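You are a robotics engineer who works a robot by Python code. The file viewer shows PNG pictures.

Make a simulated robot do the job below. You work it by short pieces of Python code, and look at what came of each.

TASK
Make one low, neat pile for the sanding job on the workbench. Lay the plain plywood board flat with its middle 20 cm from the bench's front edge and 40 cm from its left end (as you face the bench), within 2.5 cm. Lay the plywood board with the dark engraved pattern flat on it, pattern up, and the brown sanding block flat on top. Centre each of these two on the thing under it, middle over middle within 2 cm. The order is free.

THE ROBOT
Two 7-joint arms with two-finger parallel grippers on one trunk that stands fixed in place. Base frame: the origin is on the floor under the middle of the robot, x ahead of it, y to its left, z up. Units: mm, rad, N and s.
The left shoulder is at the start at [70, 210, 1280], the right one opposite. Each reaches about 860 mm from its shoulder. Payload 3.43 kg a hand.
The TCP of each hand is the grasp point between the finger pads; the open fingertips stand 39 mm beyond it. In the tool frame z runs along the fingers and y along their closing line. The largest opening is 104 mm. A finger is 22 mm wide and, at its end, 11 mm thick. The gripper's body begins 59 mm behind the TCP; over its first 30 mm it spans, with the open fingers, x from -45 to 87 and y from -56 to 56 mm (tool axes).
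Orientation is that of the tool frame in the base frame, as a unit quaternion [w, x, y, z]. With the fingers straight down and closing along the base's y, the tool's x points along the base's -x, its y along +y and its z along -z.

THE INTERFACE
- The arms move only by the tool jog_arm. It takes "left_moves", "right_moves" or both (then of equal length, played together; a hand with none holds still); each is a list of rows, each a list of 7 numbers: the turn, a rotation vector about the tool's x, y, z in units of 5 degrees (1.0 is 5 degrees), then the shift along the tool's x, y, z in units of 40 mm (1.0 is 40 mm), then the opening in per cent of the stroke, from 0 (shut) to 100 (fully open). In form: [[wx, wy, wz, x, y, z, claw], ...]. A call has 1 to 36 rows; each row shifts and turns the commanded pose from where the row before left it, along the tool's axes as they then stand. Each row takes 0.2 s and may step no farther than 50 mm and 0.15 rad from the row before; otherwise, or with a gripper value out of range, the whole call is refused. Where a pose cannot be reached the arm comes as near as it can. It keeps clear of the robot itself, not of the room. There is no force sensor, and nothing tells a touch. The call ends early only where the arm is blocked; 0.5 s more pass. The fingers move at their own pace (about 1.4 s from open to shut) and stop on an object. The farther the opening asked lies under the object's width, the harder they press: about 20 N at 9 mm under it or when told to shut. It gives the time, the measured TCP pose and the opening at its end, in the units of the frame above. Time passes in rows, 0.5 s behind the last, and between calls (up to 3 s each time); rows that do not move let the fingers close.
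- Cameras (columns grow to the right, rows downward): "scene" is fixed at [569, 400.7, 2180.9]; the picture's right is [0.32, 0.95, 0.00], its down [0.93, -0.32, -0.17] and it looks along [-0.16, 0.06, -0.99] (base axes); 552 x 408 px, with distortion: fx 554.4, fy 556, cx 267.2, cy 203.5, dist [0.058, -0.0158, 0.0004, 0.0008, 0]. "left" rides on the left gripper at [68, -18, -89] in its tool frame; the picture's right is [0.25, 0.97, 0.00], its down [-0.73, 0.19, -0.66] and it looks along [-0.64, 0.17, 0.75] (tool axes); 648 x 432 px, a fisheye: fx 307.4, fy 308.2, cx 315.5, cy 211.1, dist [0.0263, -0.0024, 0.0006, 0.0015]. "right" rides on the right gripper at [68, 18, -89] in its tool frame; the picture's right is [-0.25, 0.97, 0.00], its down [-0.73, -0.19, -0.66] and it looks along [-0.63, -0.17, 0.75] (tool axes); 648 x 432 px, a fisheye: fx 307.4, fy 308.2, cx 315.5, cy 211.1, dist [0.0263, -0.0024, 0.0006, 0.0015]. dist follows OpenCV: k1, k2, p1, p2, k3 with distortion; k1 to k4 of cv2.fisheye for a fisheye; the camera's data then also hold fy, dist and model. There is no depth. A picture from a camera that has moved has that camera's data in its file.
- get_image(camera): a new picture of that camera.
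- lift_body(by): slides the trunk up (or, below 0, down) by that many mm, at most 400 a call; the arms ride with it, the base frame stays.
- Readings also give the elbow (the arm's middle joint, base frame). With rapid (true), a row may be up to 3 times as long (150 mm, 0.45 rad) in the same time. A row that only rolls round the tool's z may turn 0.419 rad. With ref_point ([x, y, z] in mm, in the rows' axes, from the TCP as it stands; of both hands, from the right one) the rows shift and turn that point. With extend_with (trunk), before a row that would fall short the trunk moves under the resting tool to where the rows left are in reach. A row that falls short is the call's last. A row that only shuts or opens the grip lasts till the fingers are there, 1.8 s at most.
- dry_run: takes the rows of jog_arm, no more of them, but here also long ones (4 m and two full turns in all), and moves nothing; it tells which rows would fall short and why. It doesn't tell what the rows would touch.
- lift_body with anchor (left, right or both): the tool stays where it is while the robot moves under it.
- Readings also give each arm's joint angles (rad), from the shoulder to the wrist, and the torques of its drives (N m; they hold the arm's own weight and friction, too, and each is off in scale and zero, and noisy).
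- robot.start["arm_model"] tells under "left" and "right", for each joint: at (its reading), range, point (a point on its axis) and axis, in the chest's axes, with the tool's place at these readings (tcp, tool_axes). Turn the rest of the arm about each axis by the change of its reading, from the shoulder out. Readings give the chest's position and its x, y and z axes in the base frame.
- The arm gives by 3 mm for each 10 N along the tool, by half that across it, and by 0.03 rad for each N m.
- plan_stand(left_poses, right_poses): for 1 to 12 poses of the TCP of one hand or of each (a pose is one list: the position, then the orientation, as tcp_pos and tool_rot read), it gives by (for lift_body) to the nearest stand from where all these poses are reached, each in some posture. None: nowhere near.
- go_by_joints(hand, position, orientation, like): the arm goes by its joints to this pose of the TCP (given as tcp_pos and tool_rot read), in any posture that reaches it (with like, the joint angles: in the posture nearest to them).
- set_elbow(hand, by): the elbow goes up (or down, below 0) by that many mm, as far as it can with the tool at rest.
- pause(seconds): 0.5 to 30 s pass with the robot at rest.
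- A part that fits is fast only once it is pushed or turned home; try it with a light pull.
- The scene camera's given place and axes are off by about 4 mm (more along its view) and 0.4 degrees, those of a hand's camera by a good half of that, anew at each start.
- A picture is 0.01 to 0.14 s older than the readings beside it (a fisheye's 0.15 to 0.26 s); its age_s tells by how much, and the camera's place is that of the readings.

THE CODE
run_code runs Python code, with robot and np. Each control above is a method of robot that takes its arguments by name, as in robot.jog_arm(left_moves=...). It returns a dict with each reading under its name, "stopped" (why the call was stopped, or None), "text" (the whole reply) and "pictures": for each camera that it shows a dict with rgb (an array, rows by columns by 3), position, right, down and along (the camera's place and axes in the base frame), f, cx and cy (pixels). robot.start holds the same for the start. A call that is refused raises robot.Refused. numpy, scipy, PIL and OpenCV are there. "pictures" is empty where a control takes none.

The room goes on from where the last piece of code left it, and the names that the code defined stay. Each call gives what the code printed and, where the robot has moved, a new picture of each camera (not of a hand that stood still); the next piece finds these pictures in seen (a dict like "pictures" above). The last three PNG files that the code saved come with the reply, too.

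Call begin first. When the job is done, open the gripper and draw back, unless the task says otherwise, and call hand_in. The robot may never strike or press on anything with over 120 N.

Request:
begin()

```text
The code runs in /workdir/runs/start0.
t: 0.0
left_tcp_pos: [374.7, 490.6, 1147.4]
left_tool_rot: [0.0, 0.001, 1.0, -0.001]
left_gripper_width: 104.0
left_joint angles: [-0.19, 2.25, -0.042, 1.922, -1.063, 0.525, 2.115]
left_joint torques: [8.8, 13.31, 6.64, -3.16, 0.41, -0.15, -0.03]
left_elbow: [144.5, 486.1, 1490.3]
right_tcp_pos: [509.7, 60.9, 1121.1]
right_tool_rot: [0.0, 0.001, 1.0, -0.002]
right_gripper_width: 104.3
right_joint angles: [2.321, -0.243, -2.44, 1.513, -0.508, 0.771, -2.854]
right_joint torques: [18.51, 5.7, 3.08, -6.14, -0.23, -0.17, -0.11]
right_elbow: [336.6, -103.3, 1495.6]
trunk travel left (down, up): [-775.0, 165.0]
chest position: [5.3, 3.5, 1279.9]
chest axes: [[1.0, -0.0002, -0.0034], [0.0002, 1.0, -0.0025], [0.0034, 0.0025, 1.0]]
at 0 s; pictures: scene, right, left
```

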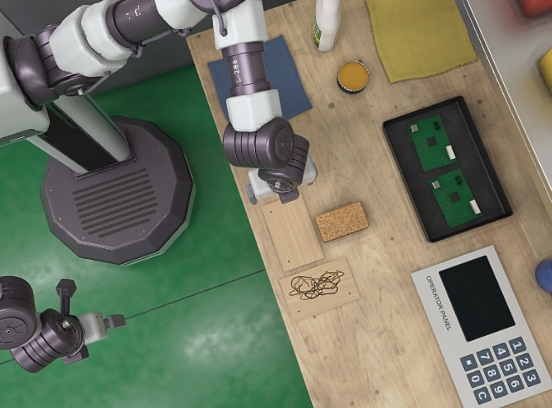

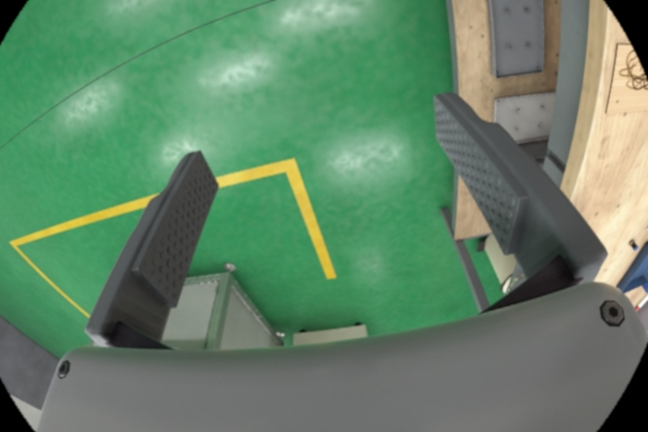

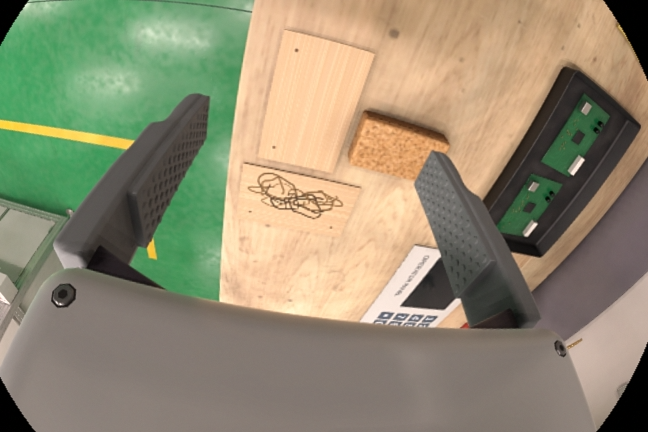

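```python
import json, cv2
from PIL import Image
s=robot.start
for k,v in s.items():
    if k=='pictures':
        for c,p in v.items():
            print(c,{kk:(vv if kk!='rgb' else vv.shape) for kk,vv in p.items()})
    else: print(k,v)
def save(img,name,scale=1,crop=None):
    im=Image.fromarray(img)
    if crop: im=im.crop(crop)
    im=im.resize((int(im.width*scale),int(im.height*scale)),Image.BICUBIC)
    im.save(name)
save(s['pictures']['scene']['rgb'],'a.png',2.5)
save(s['pictures']['left']['rgb'],'b.png',2)
```

```text
stopped None
text t: 0.0
left_tcp_pos: [374.7, 490.6, 1147.4]
left_tool_rot: [0.0, 0.001, 1.0, -0.001]
left_gripper_width: 104.0
left_joint angles: [-0.19, 2.25, -0.042, 1.922, -1.063, 0.525, 2.115]
left_joint torques: [8.8, 13.31, 6.64, -3.16, 0.41, -0.15, -0.03]
left_elbow: [144.5, 486.1, 1490.3]
right_tcp_pos: [509.7, 60.9, 1121.1]
right_tool_rot: [0.0, 0.001, 1.0, -0.002]
right_gripper_width: 104.3
right_joint angles: [2.321, -0.243, -2.44, 1.513, -0.508, 0.771, -2.854]
right_joint torques: [18.51, 5.7, 3.08, -6.14, -0.23, -0.17, -0.11]
right_elbow: [336.6, -103.3, 1495.6]
trunk travel left (down, up): [-775.0, 165.0]
chest position: [5.3, 3.5, 1279.9]
chest axes: [[1.0, -0.0002, -0.0034], [0.0002, 1.0, -0.0025], [0.0034, 0.0025, 1.0]]
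t 0.0
left_tcp_pos [374.7, 490.6, 1147.4]
left_tool_rot [0.0, 0.001, 1.0, -0.001]
left_gripper_width 104.0
left_joint angles [-0.19, 2.25, -0.042, 1.922, -1.063, 0.525, 2.115]
left_joint torques [8.8, 13.31, 6.64, -3.16, 0.41, -0.15, -0.03]
left_elbow [144.5, 486.1, 1490.3]
right_tcp_pos [509.7, 60.9, 1121.1]
right_tool_rot [0.0, 0.001, 1.0, -0.002]
right_gripper_width 104.3
right_joint angles [2.321, -0.243, -2.44, 1.513, -0.508, 0.771, -2.854]
right_joint torques [18.51, 5.7, 3.08, -6.14, -0.23, -0.17, -0.11]
right_elbow [336.6, -103.3, 1495.6]
trunk travel left (down, up) [-775.0, 165.0]
chest position [5.3, 3.5, 1279.9]
chest axes [[1.0, -0.0002, -0.0034], [0.0002, 1.0, -0.0025], [0.0034, 0.0025, 1.0]]
scene {'position': array([ 569. ,  400.7, 2180.9]), 'right': array([0.3229, 0.9464, 0.    ]), 'down': array([ 0.9323, -0.318 , -0.172 ]), 'along': array([-0.1628,  0.0555, -0.9851]), 'f': 554.4, 'cx': 267.2, 'cy': 203.5, 'fy': 556.0, 'dist': array([ 0.058 , -0.0158,  0.0004,  0.0008,  0.    ]), 'model': 'radial', 'age_s': 0.069, 'rgb': (408, 552, 3)}
right {'position': array([ 442.6,   78.7, 1211.4]), 'right': array([ 0.2525,  0.9676, -0.0031]), 'down': array([ 0.7303, -0.1885,  0.6566]), 'along': array([ 0.6348, -0.1681, -0.7542]), 'f': 307.4, 'cx': 315.5, 'cy': 211.1, 'fy': 308.2, 'dist': array([ 0.0263, -0.0024,  0.0006,  0.0015]), 'model': 'fisheye', 'age_s': 0.215, 'rgb': (432, 648, 3)}
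left {'position': array([ 307. ,  473.3, 1236.1]), 'right': array([-2.512e-01,  9.680e-01, -5.000e-04]), 'down': array([0.7302, 0.1898, 0.6563]), 'along': array([ 0.6353,  0.1645, -0.7545]), 'f': 307.4, 'cx': 315.5, 'cy': 211.1, 'fy': 308.2, 'dist': array([ 0.0263, -0.0024,  0.0006,  0.0015]), 'model': 'fisheye', 'age_s': 0.225, 'rgb': (432, 648, 3)}
arm_model {'left': {'at': [-0.19059, 2.24938, -0.04206, 1.92126, -1.06221, 0.525, 2.11464], 'range': [[-1.15192, 2.96706], [-0.40143, 2.56563], [-2.56563, 2.56563], [0.03491, 2.51327], [-1.46608, 1.46608], [-2.00713, 2.00713], [-3.00197, 3.00197]], 'point': [[65.7, 135.7, 0.8], [65.7, 206.3, 1.0], [78.1, 289.1, 66.9], [136.8, 483.1, 214.1], [345.7, 451.6, 136.3], [365.7, 484.3, 71.0], [366.1, 484.5, 16.0]], 'axis': [[0.0, -1.0, -0.0025], [0.9825, 0.0005, -0.1861], [-0.1168, -0.7769, -0.6187], [-0.1861, 0.6291, -0.7548], [-0.4446, -0.7389, -0.5063], [-0.8559, 0.5171, -0.0031], [-0.0057, -0.0035, 1.0]], 'slides': [False, False, False, False, False, False, False], 'tcp': [366.9, 485.0, -128.5], 'tool_axes': [[-1.0, -0.0003, -0.0057], [-0.0003, 1.0, 0.0035], [0.0057, 0.0035, -1.0]]}, 'right': {'at': [2.32076, -0.24225, -2.43997, 1.51268, -0.50719, 0.77178, -2.85379], 'range': [[-1.15192, 2.96706], [-0.40143, 2.56563], [-2.56563, 2.56563], [0.03491, 2.51327], [-1.46608, 1.46608], [-2.00713, 2.00713], [-3.00197, 3.00197]], 'point': [[65.7, -142.0, 0.1], [65.7, -212.7, -0.1], [141.1, -187.3, 70.8], [329.6, -109.1, 216.0], [450.7, 40.1, 98.5], [501.7, 55.2, 44.6], [502.0, 55.4, -10.4]], 'axis': [[0.0, -1.0, -0.0025], [0.6841, 0.0018, -0.7294], [0.7081, 0.2382, 0.6648], [-0.5752, 0.7407, 0.3472], [0.6831, 0.2013, 0.702], [-0.2841, 0.9588, 0.0015], [0.0059, 0.0033, -1.0]], 'slides': [False, False, False, False, False, False, False], 'tcp':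 [502.8, 55.9, -154.9], 'tool_axes': [[-1.0, -0.0002, -0.0059], [-0.0002, 1.0, 0.0033], [0.0059, 0.0033, -1.0]]}}
at 0 s; pictures: a.png, b.png
```

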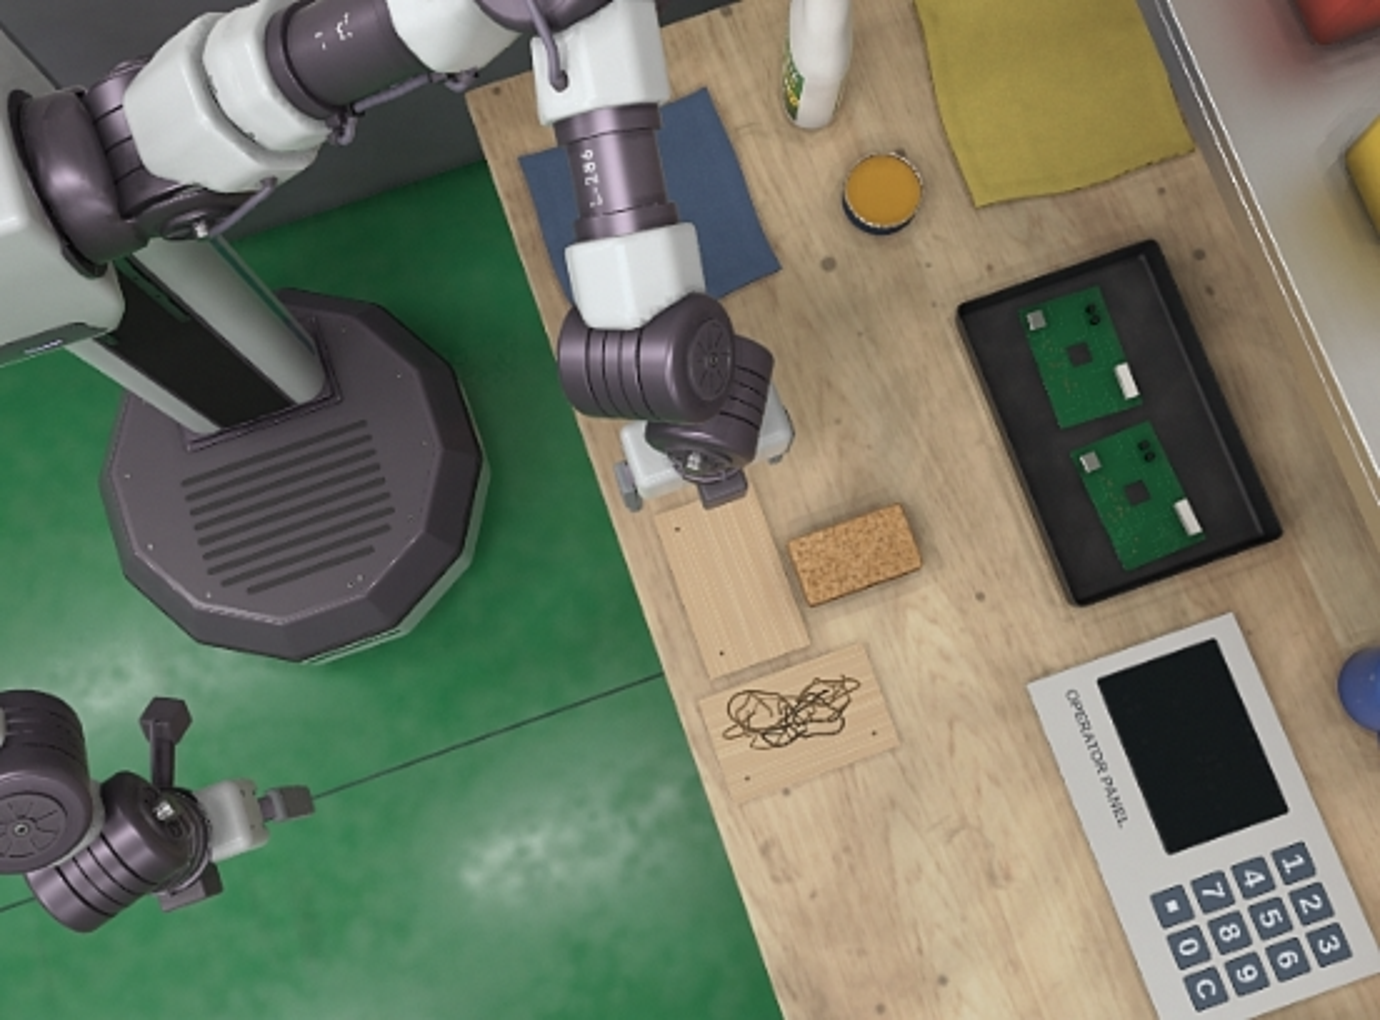

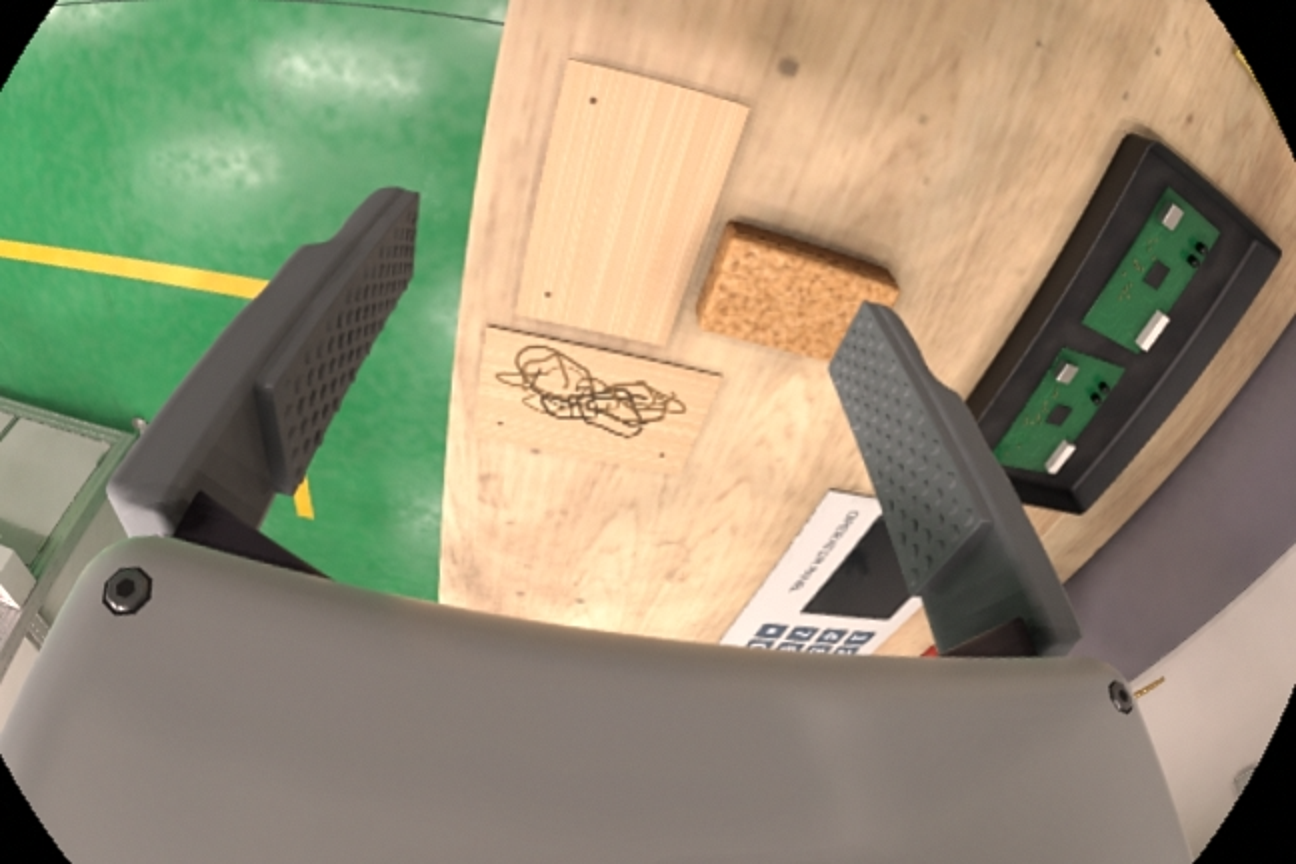

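```python
from scipy.spatial.transform import Rotation as Rot
from scipy.optimize import least_squares
np.set_printoptions(precision=1,suppress=True,linewidth=150)
def Kmat(p): return np.array([[p['f'],0,p['cx']],[0,p['fy'],p['cy']],[0,0,1.]])
def Rc(p):
    M=np.array([p['right'],p['down'],p['along']],float).T
    u,_,vt=np.linalg.svd(M); return u@vt
def ray(p,uv):
    uv=np.array(uv,float).reshape(-1,1,2)
    if p['model']=='fisheye':
        x=(uv[:,0,0]-p['cx'])/p['f']; y=(uv[:,0,1]-p['cy'])/p['fy']
        rd=np.hypot(x,y); th=rd.copy(); k=p['dist']
        for _ in range(20):
            f=th*(1+k[0]*th**2+k[1]*th**4+k[2]*th**6+k[3]*th**8)-rd
            df=1+3*k[0]*th**2+5*k[1]*th**4+7*k[2]*th**6+9*k[3]*th**8
            th-=f/df
        sc=np.sin(th)/np.maximum(rd,1e-9)
        d=np.c_[x*sc,y*sc,np.cos(th)]
    else:
        n=cv2.undistortPoints(uv,Kmat(p),np.array(p['dist'],float)).reshape(-1,2)
        d=np.c_[n,np.ones(len(n))]; d/=np.linalg.norm(d,axis=1)[:,None]
    return d@Rc(p).T
def proj(p,P):
    P=np.array(P,float).reshape(-1,3)
    c=(P-p['position'])@Rc(p)
    if p['model']=='fisheye':
        r=np.hypot(c[:,0],c[:,1]); th=np.arctan2(r,c[:,2]); k=p['dist']
        td=th*(1+k[0]*th**2+k[1]*th**4+k[2]*th**6+k[3]*th**8)
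        return np.c_[p['cx']+p['f']*td*c[:,0]/np.maximum(r,1e-9),p['cy']+p['fy']*td*c[:,1]/np.maximum(r,1e-9)]
    uv,_=cv2.projectPoints(c,np.zeros(3),np.zeros(3),Kmat(p),np.array(p['dist'],float))
    return uv.reshape(-1,2)
def onz(p,uv,z):
    d=ray(p,uv); o=np.array(p['position'])
    return o+d*((z-o[2])/d[:,2])[:,None]
def tri(obs):
    A=np.zeros((3,3));b=np.zeros(3)
    for p,uv in obs:
        d=ray(p,uv)[0];M=np.eye(3)-np.outer(d,d);A+=M;b+=M@p['position']
    X=np.linalg.solve(A,b)
    return X,[float(np.round(np.linalg.norm(proj(p,X)[0]-uv),1)) for p,uv in obs]
S0=s['pictures']['scene'];L0=s['pictures']['left'];R0=s['pictures']['right']
def us(x,y,k): return np.array([(x+.5)/k-.5,(y+.5)/k-.5])
pairs={'hole1':((677,529),(593,100)),'hole2':((721,653),(548,294)),'hole3':((747,778),(500,423)),'hole4':((874,733),(661,455)),
'knot':((828,264),(788,67)),'e1':((864,644),(722,374)),'e2':((697,697),(487,326)),'p3':((809,646),(668,345)),'blk':((789,543),(735,224)),'panel':((1028,684),(830,490))}
for k,(a,b) in pairs.items():
    print(k,tri([(S0,us(*a,2.5)),(L0,us(*b,2))]))
```

```text
hole1 (array([376.9, 472.2, 900.1]), [0.9, 2.0])
hole2 (array([499.3, 472.3, 902.7]), [1.2, 2.2])
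hole3 (array([612.5, 456.8, 903. ]), [1.6, 2.4])
hole4 (array([612.9, 579.2, 902.9]), [1.6, 2.4])
knot (array([ 299.8,  542.1, 1252.6]), [41.7, 587.3])
e1 (array([534.7, 600.3, 894.9]), [1.3, 2.2])
e2 (array([529.7, 438.1, 906. ]), [1.3, 2.3])
p3 (array([519.5, 553.7, 898.7]), [0.2, 0.4])
blk (array([424.4, 567. , 903.9]), [0.6, 1.3])
panel (array([617.5, 727.6, 901.8]), [1.6, 2.1])
at 0 s; pictures: none, as the robot has not moved
```

```python
for k,a in {'corner':(466,93),'edge1':(660,672),'edge2':(787,1018),'end1':(740,2),'end0':(532,72),'pl1':(654,513),'pl2':(716,679),'pl3':(809,646),'e1':(864,644),'e2':(697,697),'e3':(735,803),'e4':(901,746),'cloth1':(520,157),'cloth2':(707,87),'cloth3':(780,269),'can':(884,200),'tray1':(958,305),'tray2':(1075,605)}.items():
    print(k,onz(S0,us(*a,2.5),900))
for k,a in {'pl0':(570,59),'pl1':(749,106),'pl2':(668,345),'pl3':(516,317),'e1':(722,374),'e2':(487,326),'edge':(510,3),'edge2':(466,260),'edge3':(439,600)}.items():
    print(k,onz(L0,us(*a,2),903))
save(S0['rgb'],'a.png',6,(230,170,400,340))
save(L0['rgb'],'b.png',5,(220,10,470,250))
```

```text
corner [[-99.8 417.9 900. ]]
edge1 [[497.7 416.5 900. ]]
edge2 [[816.9 425.3 900. ]]
end1 [[-103.3  704.7  900. ]]
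end0 [[-99.9 486.2 900. ]]
pl1 [[356.  458.7 900. ]]
pl2 [[520.3 463.1 900. ]]
pl3 [[519.5 554.1 900. ]]
e1 [[534.  602.6 900. ]]
e2 [[530.1 441.3 900. ]]
e3 [[630.3 442.9 900. ]]
e4 [[631.  602.2 900. ]]
cloth1 [[-19.8 447.8 900. ]]
cloth2 [[-29.5 644.6 900. ]]
cloth3 [[169.6 650.4 900. ]]
can [[136.6 769.1 900. ]]
tray1 [[258.9 799.5 900. ]]
tray2 [[562.5 798.5 900. ]]
pl0 [[356.9 453.5 903. ]]
pl1 [[356.8 550.5 903. ]]
pl2 [[516.8 552.1 903. ]]
pl3 [[520.  452.5 903. ]]
e1 [[529.9 594.3 903. ]]
e2 [[531.1 434.8 903. ]]
edge [[333.8 417.2 903. ]]
edge2 [[486.6 416.2 903. ]]
edge3 [[872.5 414.  903. ]]
at 0 s; pictures: a.png, b.png
```

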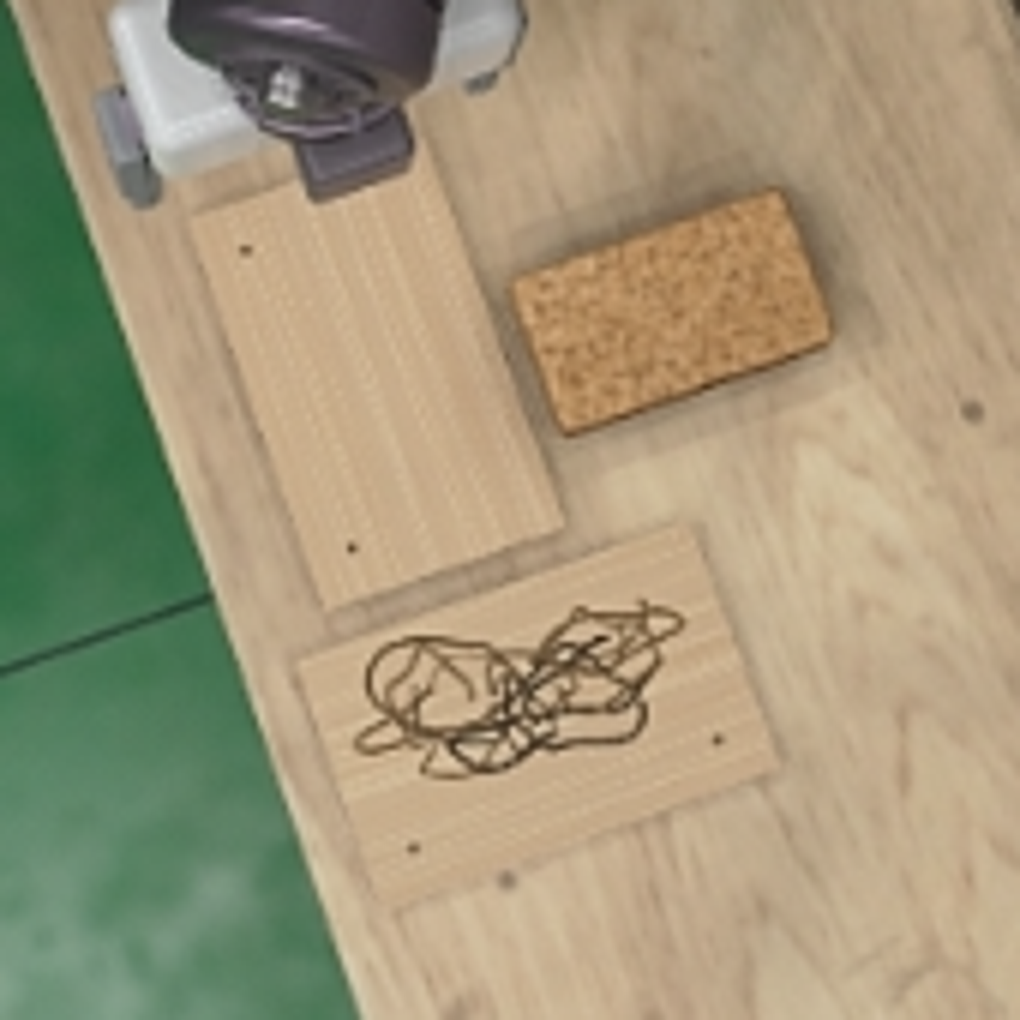

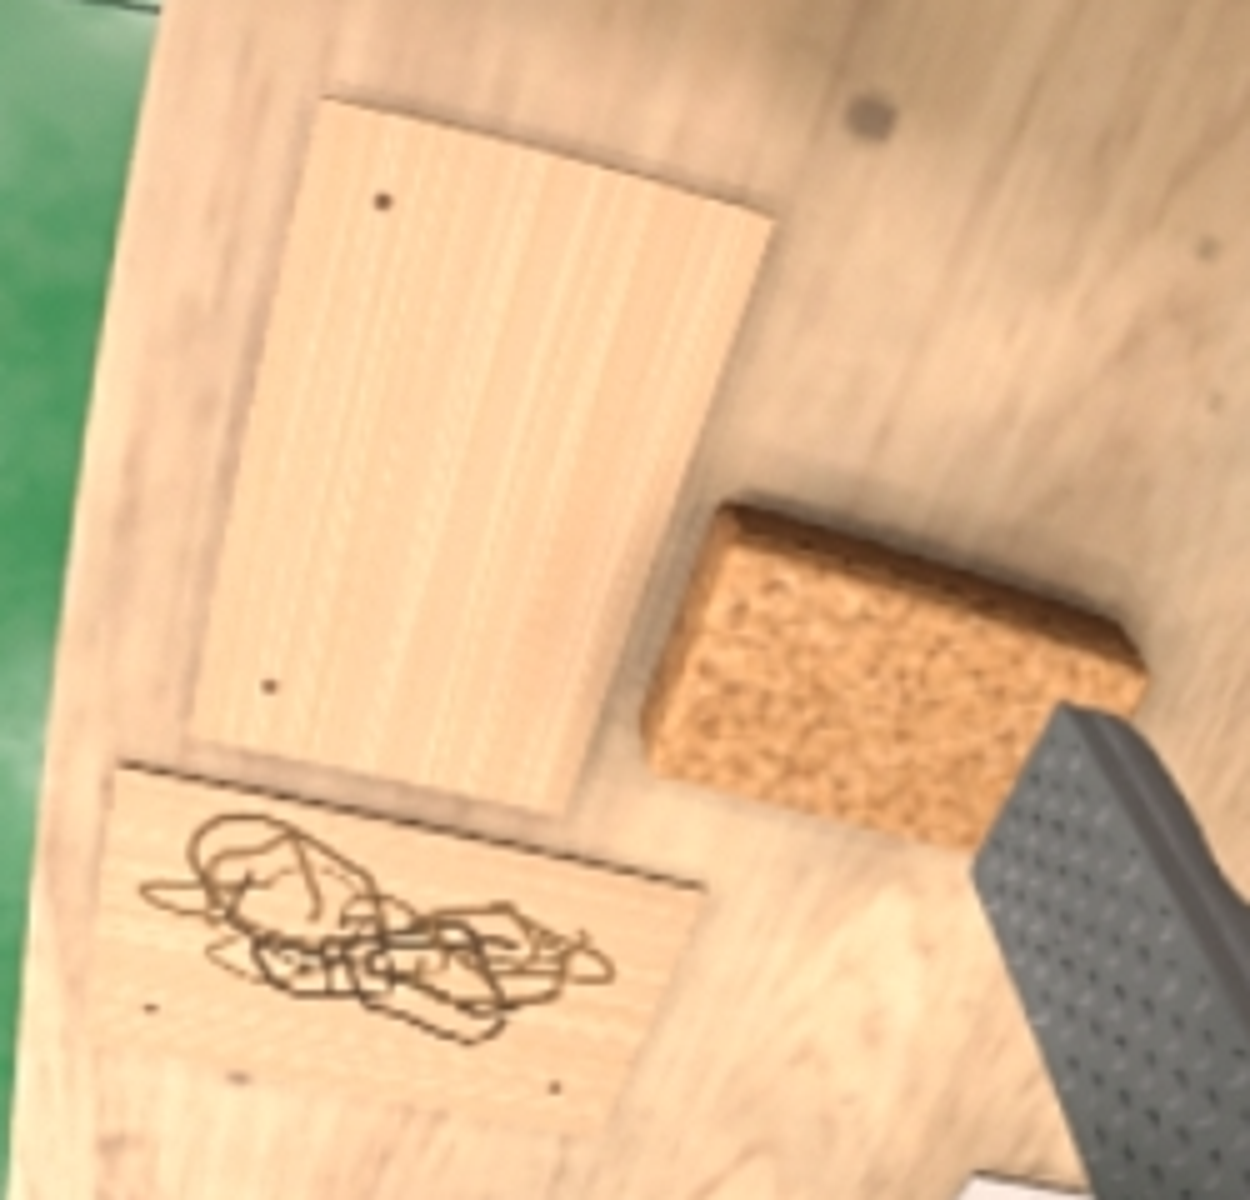

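```python
def q2R(q): return Rot.from_quat([q[1],q[2],q[3],q[0]])
def R2q(R):
    x,y,z,w=R.as_quat(); return [w,x,y,z]
RD=Rot.from_matrix(np.diag([-1.,1,-1]))
def down(yaw=0,tx=0,ty=0):
    # yaw about base z, then tilt about tool x, y (deg)
    return Rot.from_euler('z',yaw,degrees=True)*RD*Rot.from_rotvec(np.radians([tx,ty,0]))
st={'last':s,'claw':100.}
st['cmd']=(np.array(s['left_tcp_pos']),q2R(s['left_tool_rot']))
def meas(r=None):
    r=r or st['last']; return np.array(r['left_tcp_pos']),q2R(r['left_tool_rot'])
def rows_to(p0,R0_,p1,R1,claw,step=25,astep=0.1,nmin=1):
    dr=(R0_.inv()*R1).as_rotvec()
    n=int(max(nmin,np.ceil(np.linalg.norm(p1-p0)/step),np.ceil(np.linalg.norm(dr)/astep)))
    rows=[];R=R0_
    for i in range(n):
        dp=R.inv().apply((p1-p0)/n)
        rows.append([*(np.degrees(dr/n)/5),*(dp/40),claw]); R=R*Rot.from_rotvec(dr/n)
    return [[float(v) for v in r] for r in rows]
def rep(r):
    p,R=meas(r); e=(R*RD.inv()).as_rotvec(degrees=True)
    print('t',r['t'],'tcp',p,'zaxis',np.round(R.apply([0,0,1]),3).tolist(),'yaw %.1f'%np.degrees(np.arctan2(*(-R.apply([1,0,0]))[[1,0]])),'w',r['left_gripper_width'],'stop',r['stopped'],'tq',r['left_joint torques'])
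def go(p=None,R=None,claw=None,step=25,astep=0.1,base='meas',dry=False,nmin=1,quiet=False):
    p0,R0_=meas() if base=='meas' else st['cmd']
    p=p0 if p is None else np.array(p,float); R=R0_ if R is None else R
    c=st['claw'] if claw is None else claw
    rows=rows_to(p0,R0_,p,R,c,step,astep,nmin)
    if dry:
        r=robot.dry_run(left_moves=rows); print(r['text']); return r
    for i in range(0,len(rows),36):
        r=robot.jog_arm(left_moves=rows[i:i+36]); st['last']=r
        if r['stopped']: break
    st['cmd']=(p,R); st['claw']=c
    if not quiet: rep(r)
    return r
def pic(c='left'):
    r=robot.get_image(camera=c); return r['pictures'][c]
go([380,502,1030],down(0),dry=True)
r=go([380,502,1030],down(0)); print(r['text'])
L1=pic(); save(L1['rgb'],'a.png',2)
```

```text
every row is in reach
t 2.2 tcp [ 380.7  500.2 1030.3] zaxis [-0.0, -0.002, -1.0] yaw -0.1 w 104.0 stop None tq [10.15, 13.77, 6.39, -2.2, 0.33, -0.17, -0.03]
t: 2.2
left_tcp_pos: [380.7, 500.2, 1030.3]
left_tool_rot: [0.0, 0.001, 1.0, -0.001]
left_gripper_width: 104.0
left_joint angles: [-0.471, 2.103, -0.01, 1.899, -0.916, 0.281, 2.124]
left_joint torques: [10.15, 13.77, 6.39, -2.2, 0.33, -0.17, -0.03]
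left_elbow: [179.4, 516.4, 1426.9]
right_tcp_pos: [509.4, 60.5, 1121.2]
right_tool_rot: [-0.001, 0.001, 1.0, -0.002]
right_gripper_width: 104.3
right_joint angles: [2.321, -0.241, -2.44, 1.515, -0.508, 0.773, -2.854]
right_joint torques: [18.93, 5.94, 3.29, -5.89, -0.22, -0.25, -0.09]
right_elbow: [335.0, -107.0, 1495.2]
left joints allow a turn about the tool's z of: [5.236, -0.873]
trunk travel left (down, up): [-775.0, 165.0]
chest position: [5.4, 3.6, 1279.9]
chest axes: [[1.0, 0.0, -0.0035], [0.0, 1.0, -0.0026], [0.0035, 0.0026, 1.0]]
at 2 s; pictures: scene, left, a.png
```

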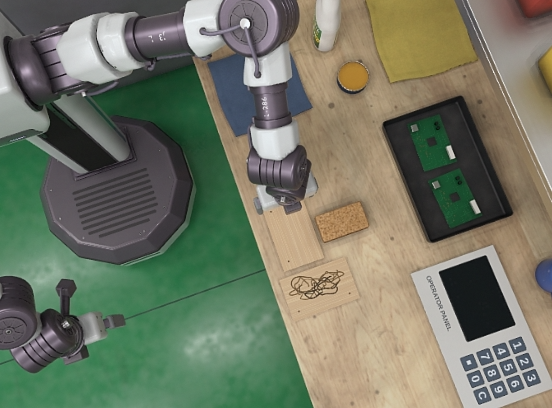

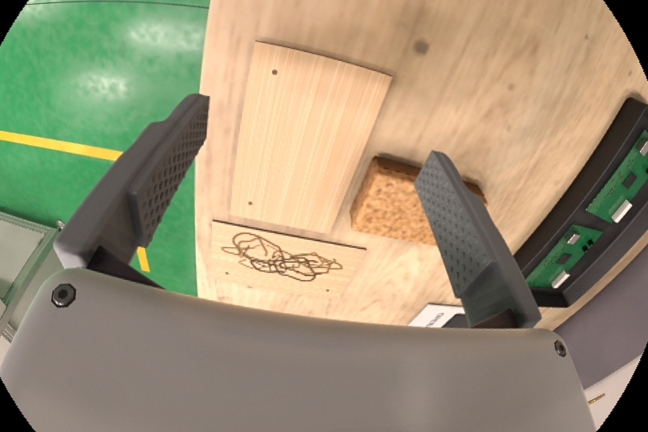

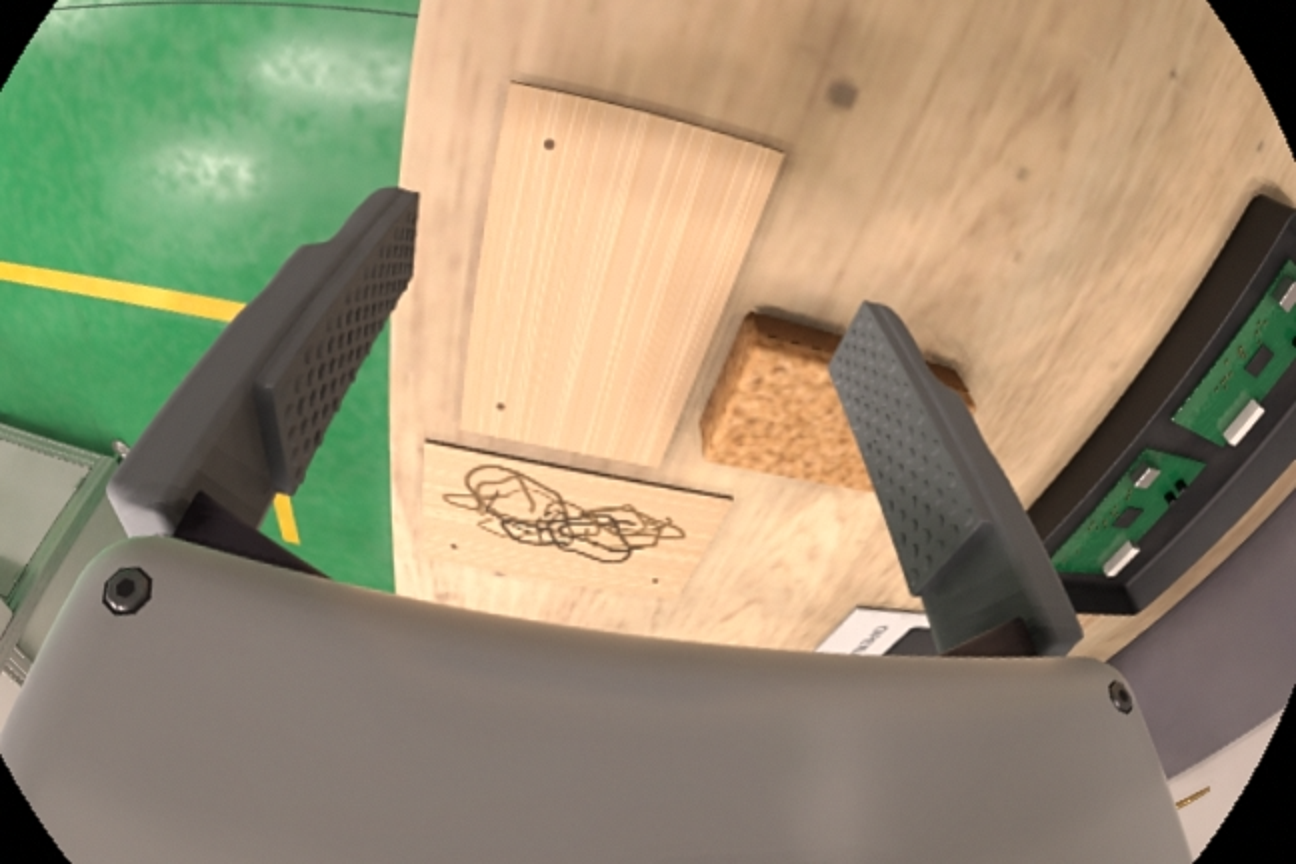

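```python
V={'L0':L0,'L1':L1}
go([500,500,1030],down(0)); V['L2']=pic()
go([560,520,1030],down(-90),dry=True)
go([560,520,1030],down(-90)); V['L3']=pic()
go([450,540,1030],down(-90)); V['L4']=pic()
save(V['L2']['rgb'],'a.png',2);save(V['L3']['rgb'],'b.png',2);save(V['L4']['rgb'],'c.png',2)
print(st['last']['text'])
```

```text
t 3.8 tcp [ 498.   500.4 1029.3] zaxis [-0.002, -0.002, -1.0] yaw -0.0 w 104.0 stop None tq [15.64, 7.42, 4.72, -3.34, 0.31, -0.28, 0.06]
every row is in reach
t 7.4 tcp [ 561.6  521.7 1030. ] zaxis [-0.003, 0.0, -1.0] yaw -90.0 w 104.0 stop None tq [19.2, 6.15, 1.73, -5.51, 0.3, -0.21, -0.05]
t 8.9 tcp [ 449.1  539.2 1029.4] zaxis [0.001, 0.001, -1.0] yaw -89.8 w 104.0 stop None tq [13.19, 11.08, 4.45, -4.38, 0.29, -0.13, -0.03]
t: 8.9
left_tcp_pos: [449.1, 539.2, 1029.4]
left_tool_rot: [0.0, 0.706, 0.708, 0.001]
left_gripper_width: 104.0
left_joint angles: [-0.731, 2.344, -0.115, 1.583, -0.555, 0.532, 0.588]
left_joint torques: [13.19, 11.08, 4.45, -4.38, 0.29, -0.13, -0.03]
left_elbow: [256.6, 466.9, 1445.6]
right_tcp_pos: [509.7, 61.0, 1121.0]
right_tool_rot: [-0.001, 0.001, 1.0, -0.002]
right_gripper_width: 104.3
right_joint angles: [2.316, -0.243, -2.442, 1.513, -0.508, 0.768, -2.854]
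right_joint torques: [18.06, 5.03, 2.87, -6.35, -0.2, -0.13, -0.16]
right_elbow: [333.0, -104.5, 1494.5]
left joints allow a turn about the tool's z of: [3.84, -2.618]
trunk travel left (down, up): [-775.0, 165.0]
chest position: [4.9, 2.9, 1281.9]
chest axes: [[1.0, -0.0001, -0.0034], [0.0, 1.0, -0.0027], [0.0034, 0.0027, 1.0]]
at 9 s; pictures: scene, left, a.png, b.png, c.png
```

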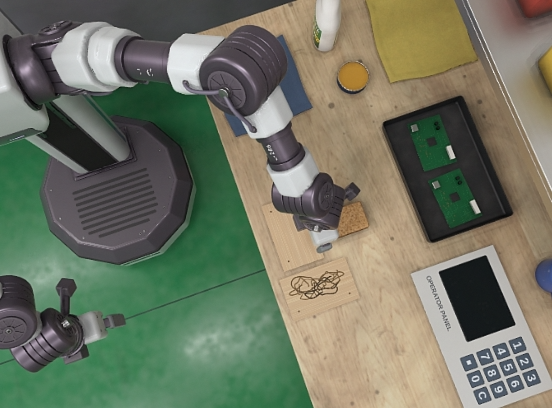

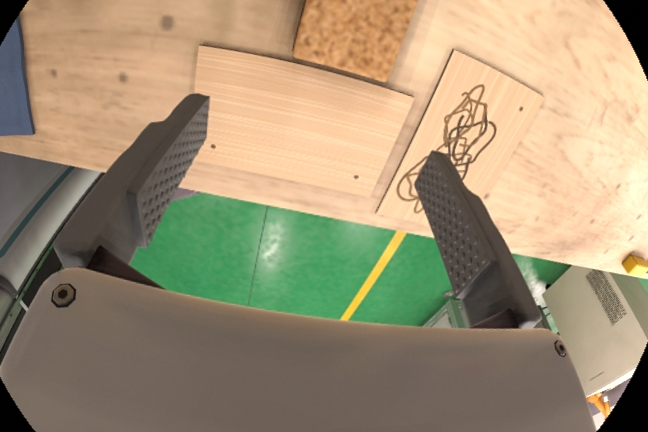

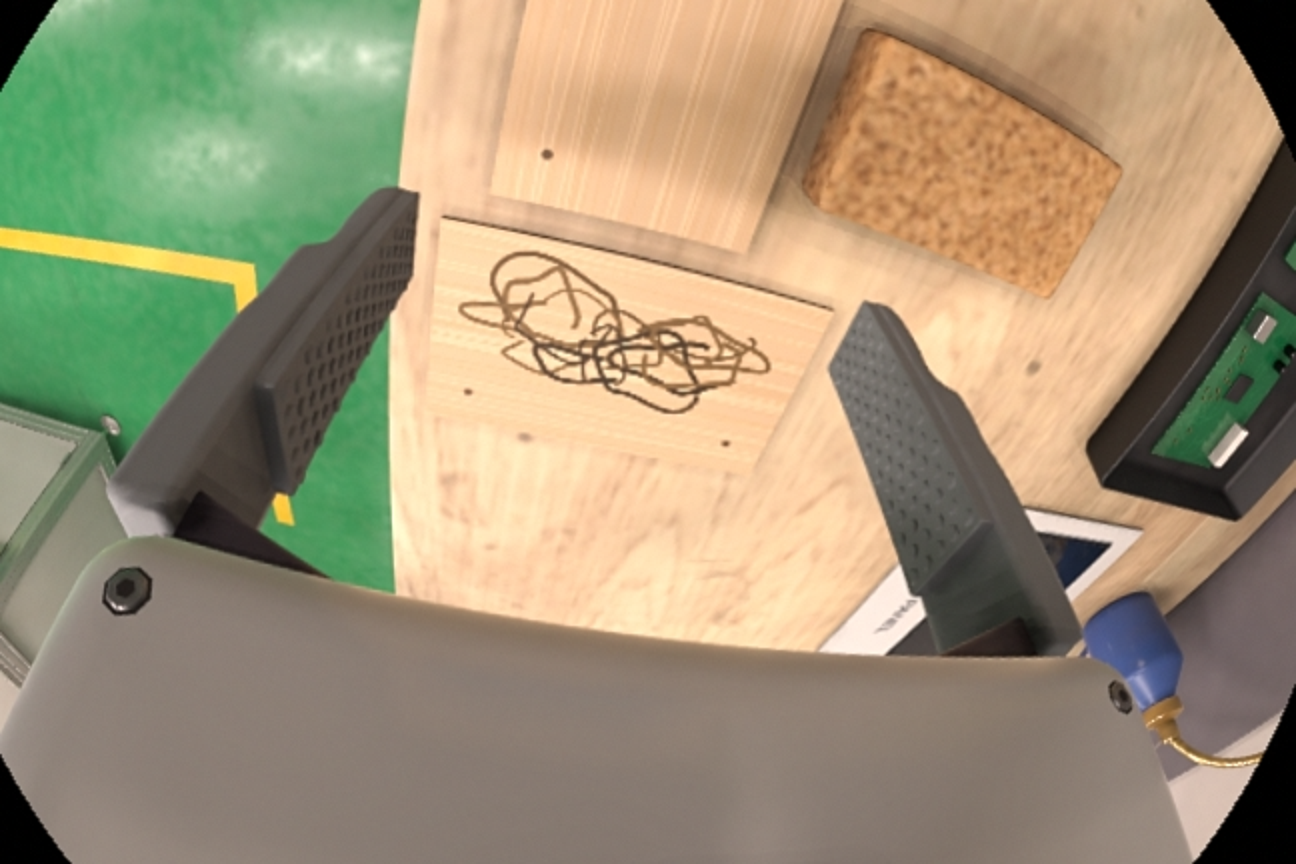

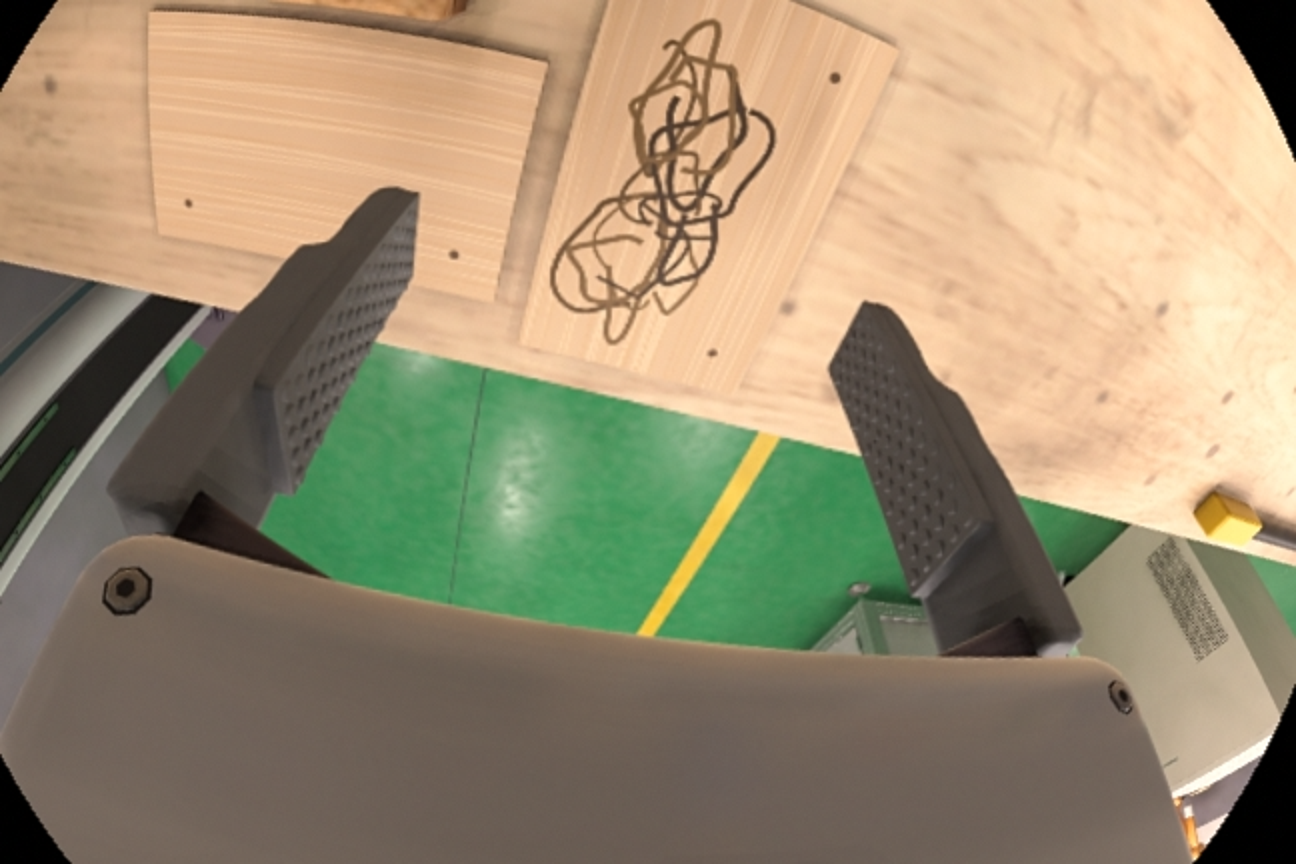

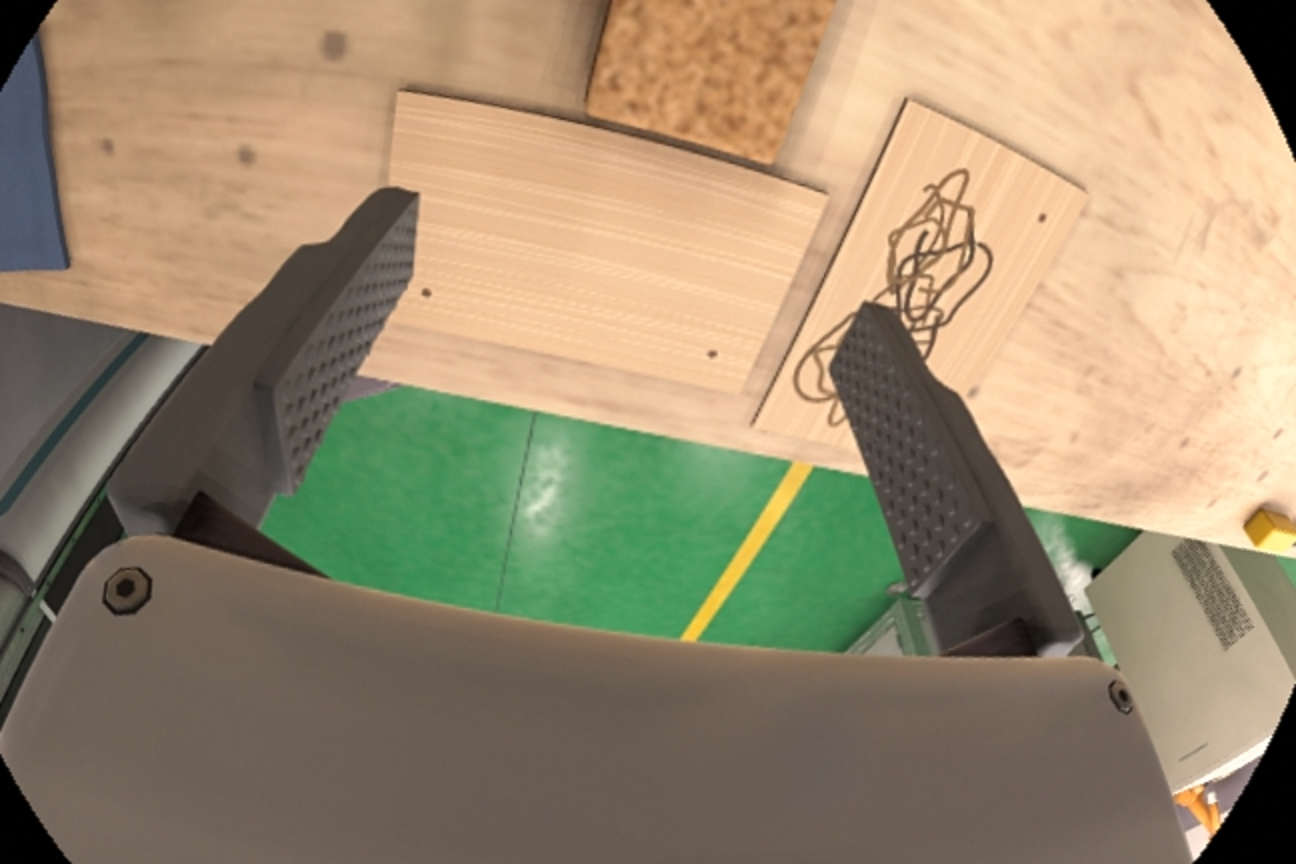

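```python
def blob(img,uv,r=5):
    g=img.astype(float).mean(2); u,v=uv
    for _ in range(3):
        x0,y0=int(round(u)),int(round(v)); w=g[y0-r:y0+r+1,x0-r:x0+r+1]
        bg=np.percentile(w,65); d=np.clip(bg-w-0.25*(bg-w.min()),0,None)
        yy,xx=np.mgrid[y0-r:y0+r+1,x0-r:x0+r+1]; u,v=(d*xx).sum()/d.sum(),(d*yy).sum()/d.sum()
    return np.array([u,v])
F={'L0':{'h1':(593,100),'h2':(548,294),'h3':(500,423),'h4':(661,455),'k1':(788,67),'k2':(535,451)},
'L1':{'h1':(549,144),'h2':(501,406),'h3':(454,546),'h4':(655,580),'k1':(842,94)},
'L2':{'h2':(547,154),'h3':(468,391),'h4':(726,443),'k2':(525,437)},
'L3':{'h1':(189,203),'h2':(454,254),'h3':(712,353),'h4':(835,77),'k2':(788,307)},
'L4':{'h1':(426,292),'h2':(712,353),'h4':(1042,217),'k1':(334,45)}}
OB=[(v,k,blob(V[v]['rgb'],us(*uv,2),8 if k=='k1' else 4)) for v in F for k,uv in F[v].items()]
def corr(p,c):
    q=dict(p); R=Rc(p); q['position']=np.array(p['position'])+R@c[:3]
    R2=R@Rot.from_rotvec(np.radians(c[3:6])).as_matrix(); q['right'],q['down'],q['along']=R2.T; return q
names=sorted({k for _,k,_ in OB})
X0=np.array([tri([(V[v],uv) for v,k2,uv in OB if k2==k])[0] for k in names])
def res(x):
    c=x[:6];X=x[6:].reshape(-1,3);o=[c[:3]/2.5,c[3:]/0.25]
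    for v,k,uv in OB: o.append((proj(corr(V[v],c),X[names.index(k)])[0]-uv)/0.4)
    return np.concatenate(o)
f=least_squares(res,np.r_[np.zeros(6),X0.ravel()]); C=f.x[:6]
print(np.round(C,2).tolist(),np.sqrt(np.mean(f.fun[6:]**2))*0.4)
for k,a,b in zip(names,X0,f.x[6:].reshape(-1,3)): print(k,a,b)
def ortho(p,x0,x1,y0,y1,z,sc=5):
    xs=np.arange(x0,x1,1/sc); ys=np.arange(y1,y0,-1/sc)
    XX,YY=np.meshgrid(xs,ys); uv=proj(p,np.c_[XX.ravel(),YY.ravel(),np.full(XX.size,z)]).astype(np.float32)
    return cv2.remap(p['rgb'],uv[:,0].reshape(XX.shape),uv[:,1].reshape(XX.shape),cv2.INTER_CUBIC)
def grid(im,x0,x1,y0,y1,sc,d=20):
    im=im.copy()
    for x in range(int(np.ceil(x0/d))*d,int(x1),d):
        u=int(round((x-x0)*sc)); cv2.line(im,(u,0),(u,10),(0,0,255),1); cv2.putText(im,str(x),(u-12,22),0,0.4,(0,0,255),1)
        for y in range(int(np.ceil(y0/d))*d,int(y1),d):
            cv2.circle(im,(u,int(round((y1-y)*sc))),1,(0,0,255),-1)
    for y in range(int(np.ceil(y0/d))*d,int(y1),d):
        v=int(round((y1-y)*sc)); cv2.line(im,(0,v),(10,v),(0,0,255),1); cv2.putText(im,str(y),(12,v+4),0,0.4,(0,0,255),1)
    return im
def osave(p,box,z,name,sc=4,d=20,c=True):
    Image.fromarray(grid(ortho(corr(p,C) if c else p,*box,z,sc),*box,sc,d)).save(name)
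zb=np.mean(f.x[6:].reshape(-1,3)[:4,2]);print(zb)
osave(V['L1'],(330,660,400,640),zb,'a.png');osave(V['L3'],(330,660,400,640),zb,'b.png');osave(V['L4'],(330,660,400,640),zb,'c.png')
```

```text
[-0.36, 2.01, 1.74, 0.07, 0.16, -1.05] 1.1214594336107413
h1 [376.3 470.5 899.9] [378.3 468.4 904.6]
h2 [500.8 469.2 899.7] [501.2 469.2 903.7]
h3 [614.4 452.3 901.5] [613.  454.6 907.1]
h4 [618.8 577.6 898.6] [616.5 577.2 900.8]
k1 [329.6 564.4 895.7] [330.7 560.4 901.2]
k2 [637.9 482.5 898.9] [635.  484.  905.5]
904.0504621208603
at 9 s; pictures: a.png, b.png, c.png
```

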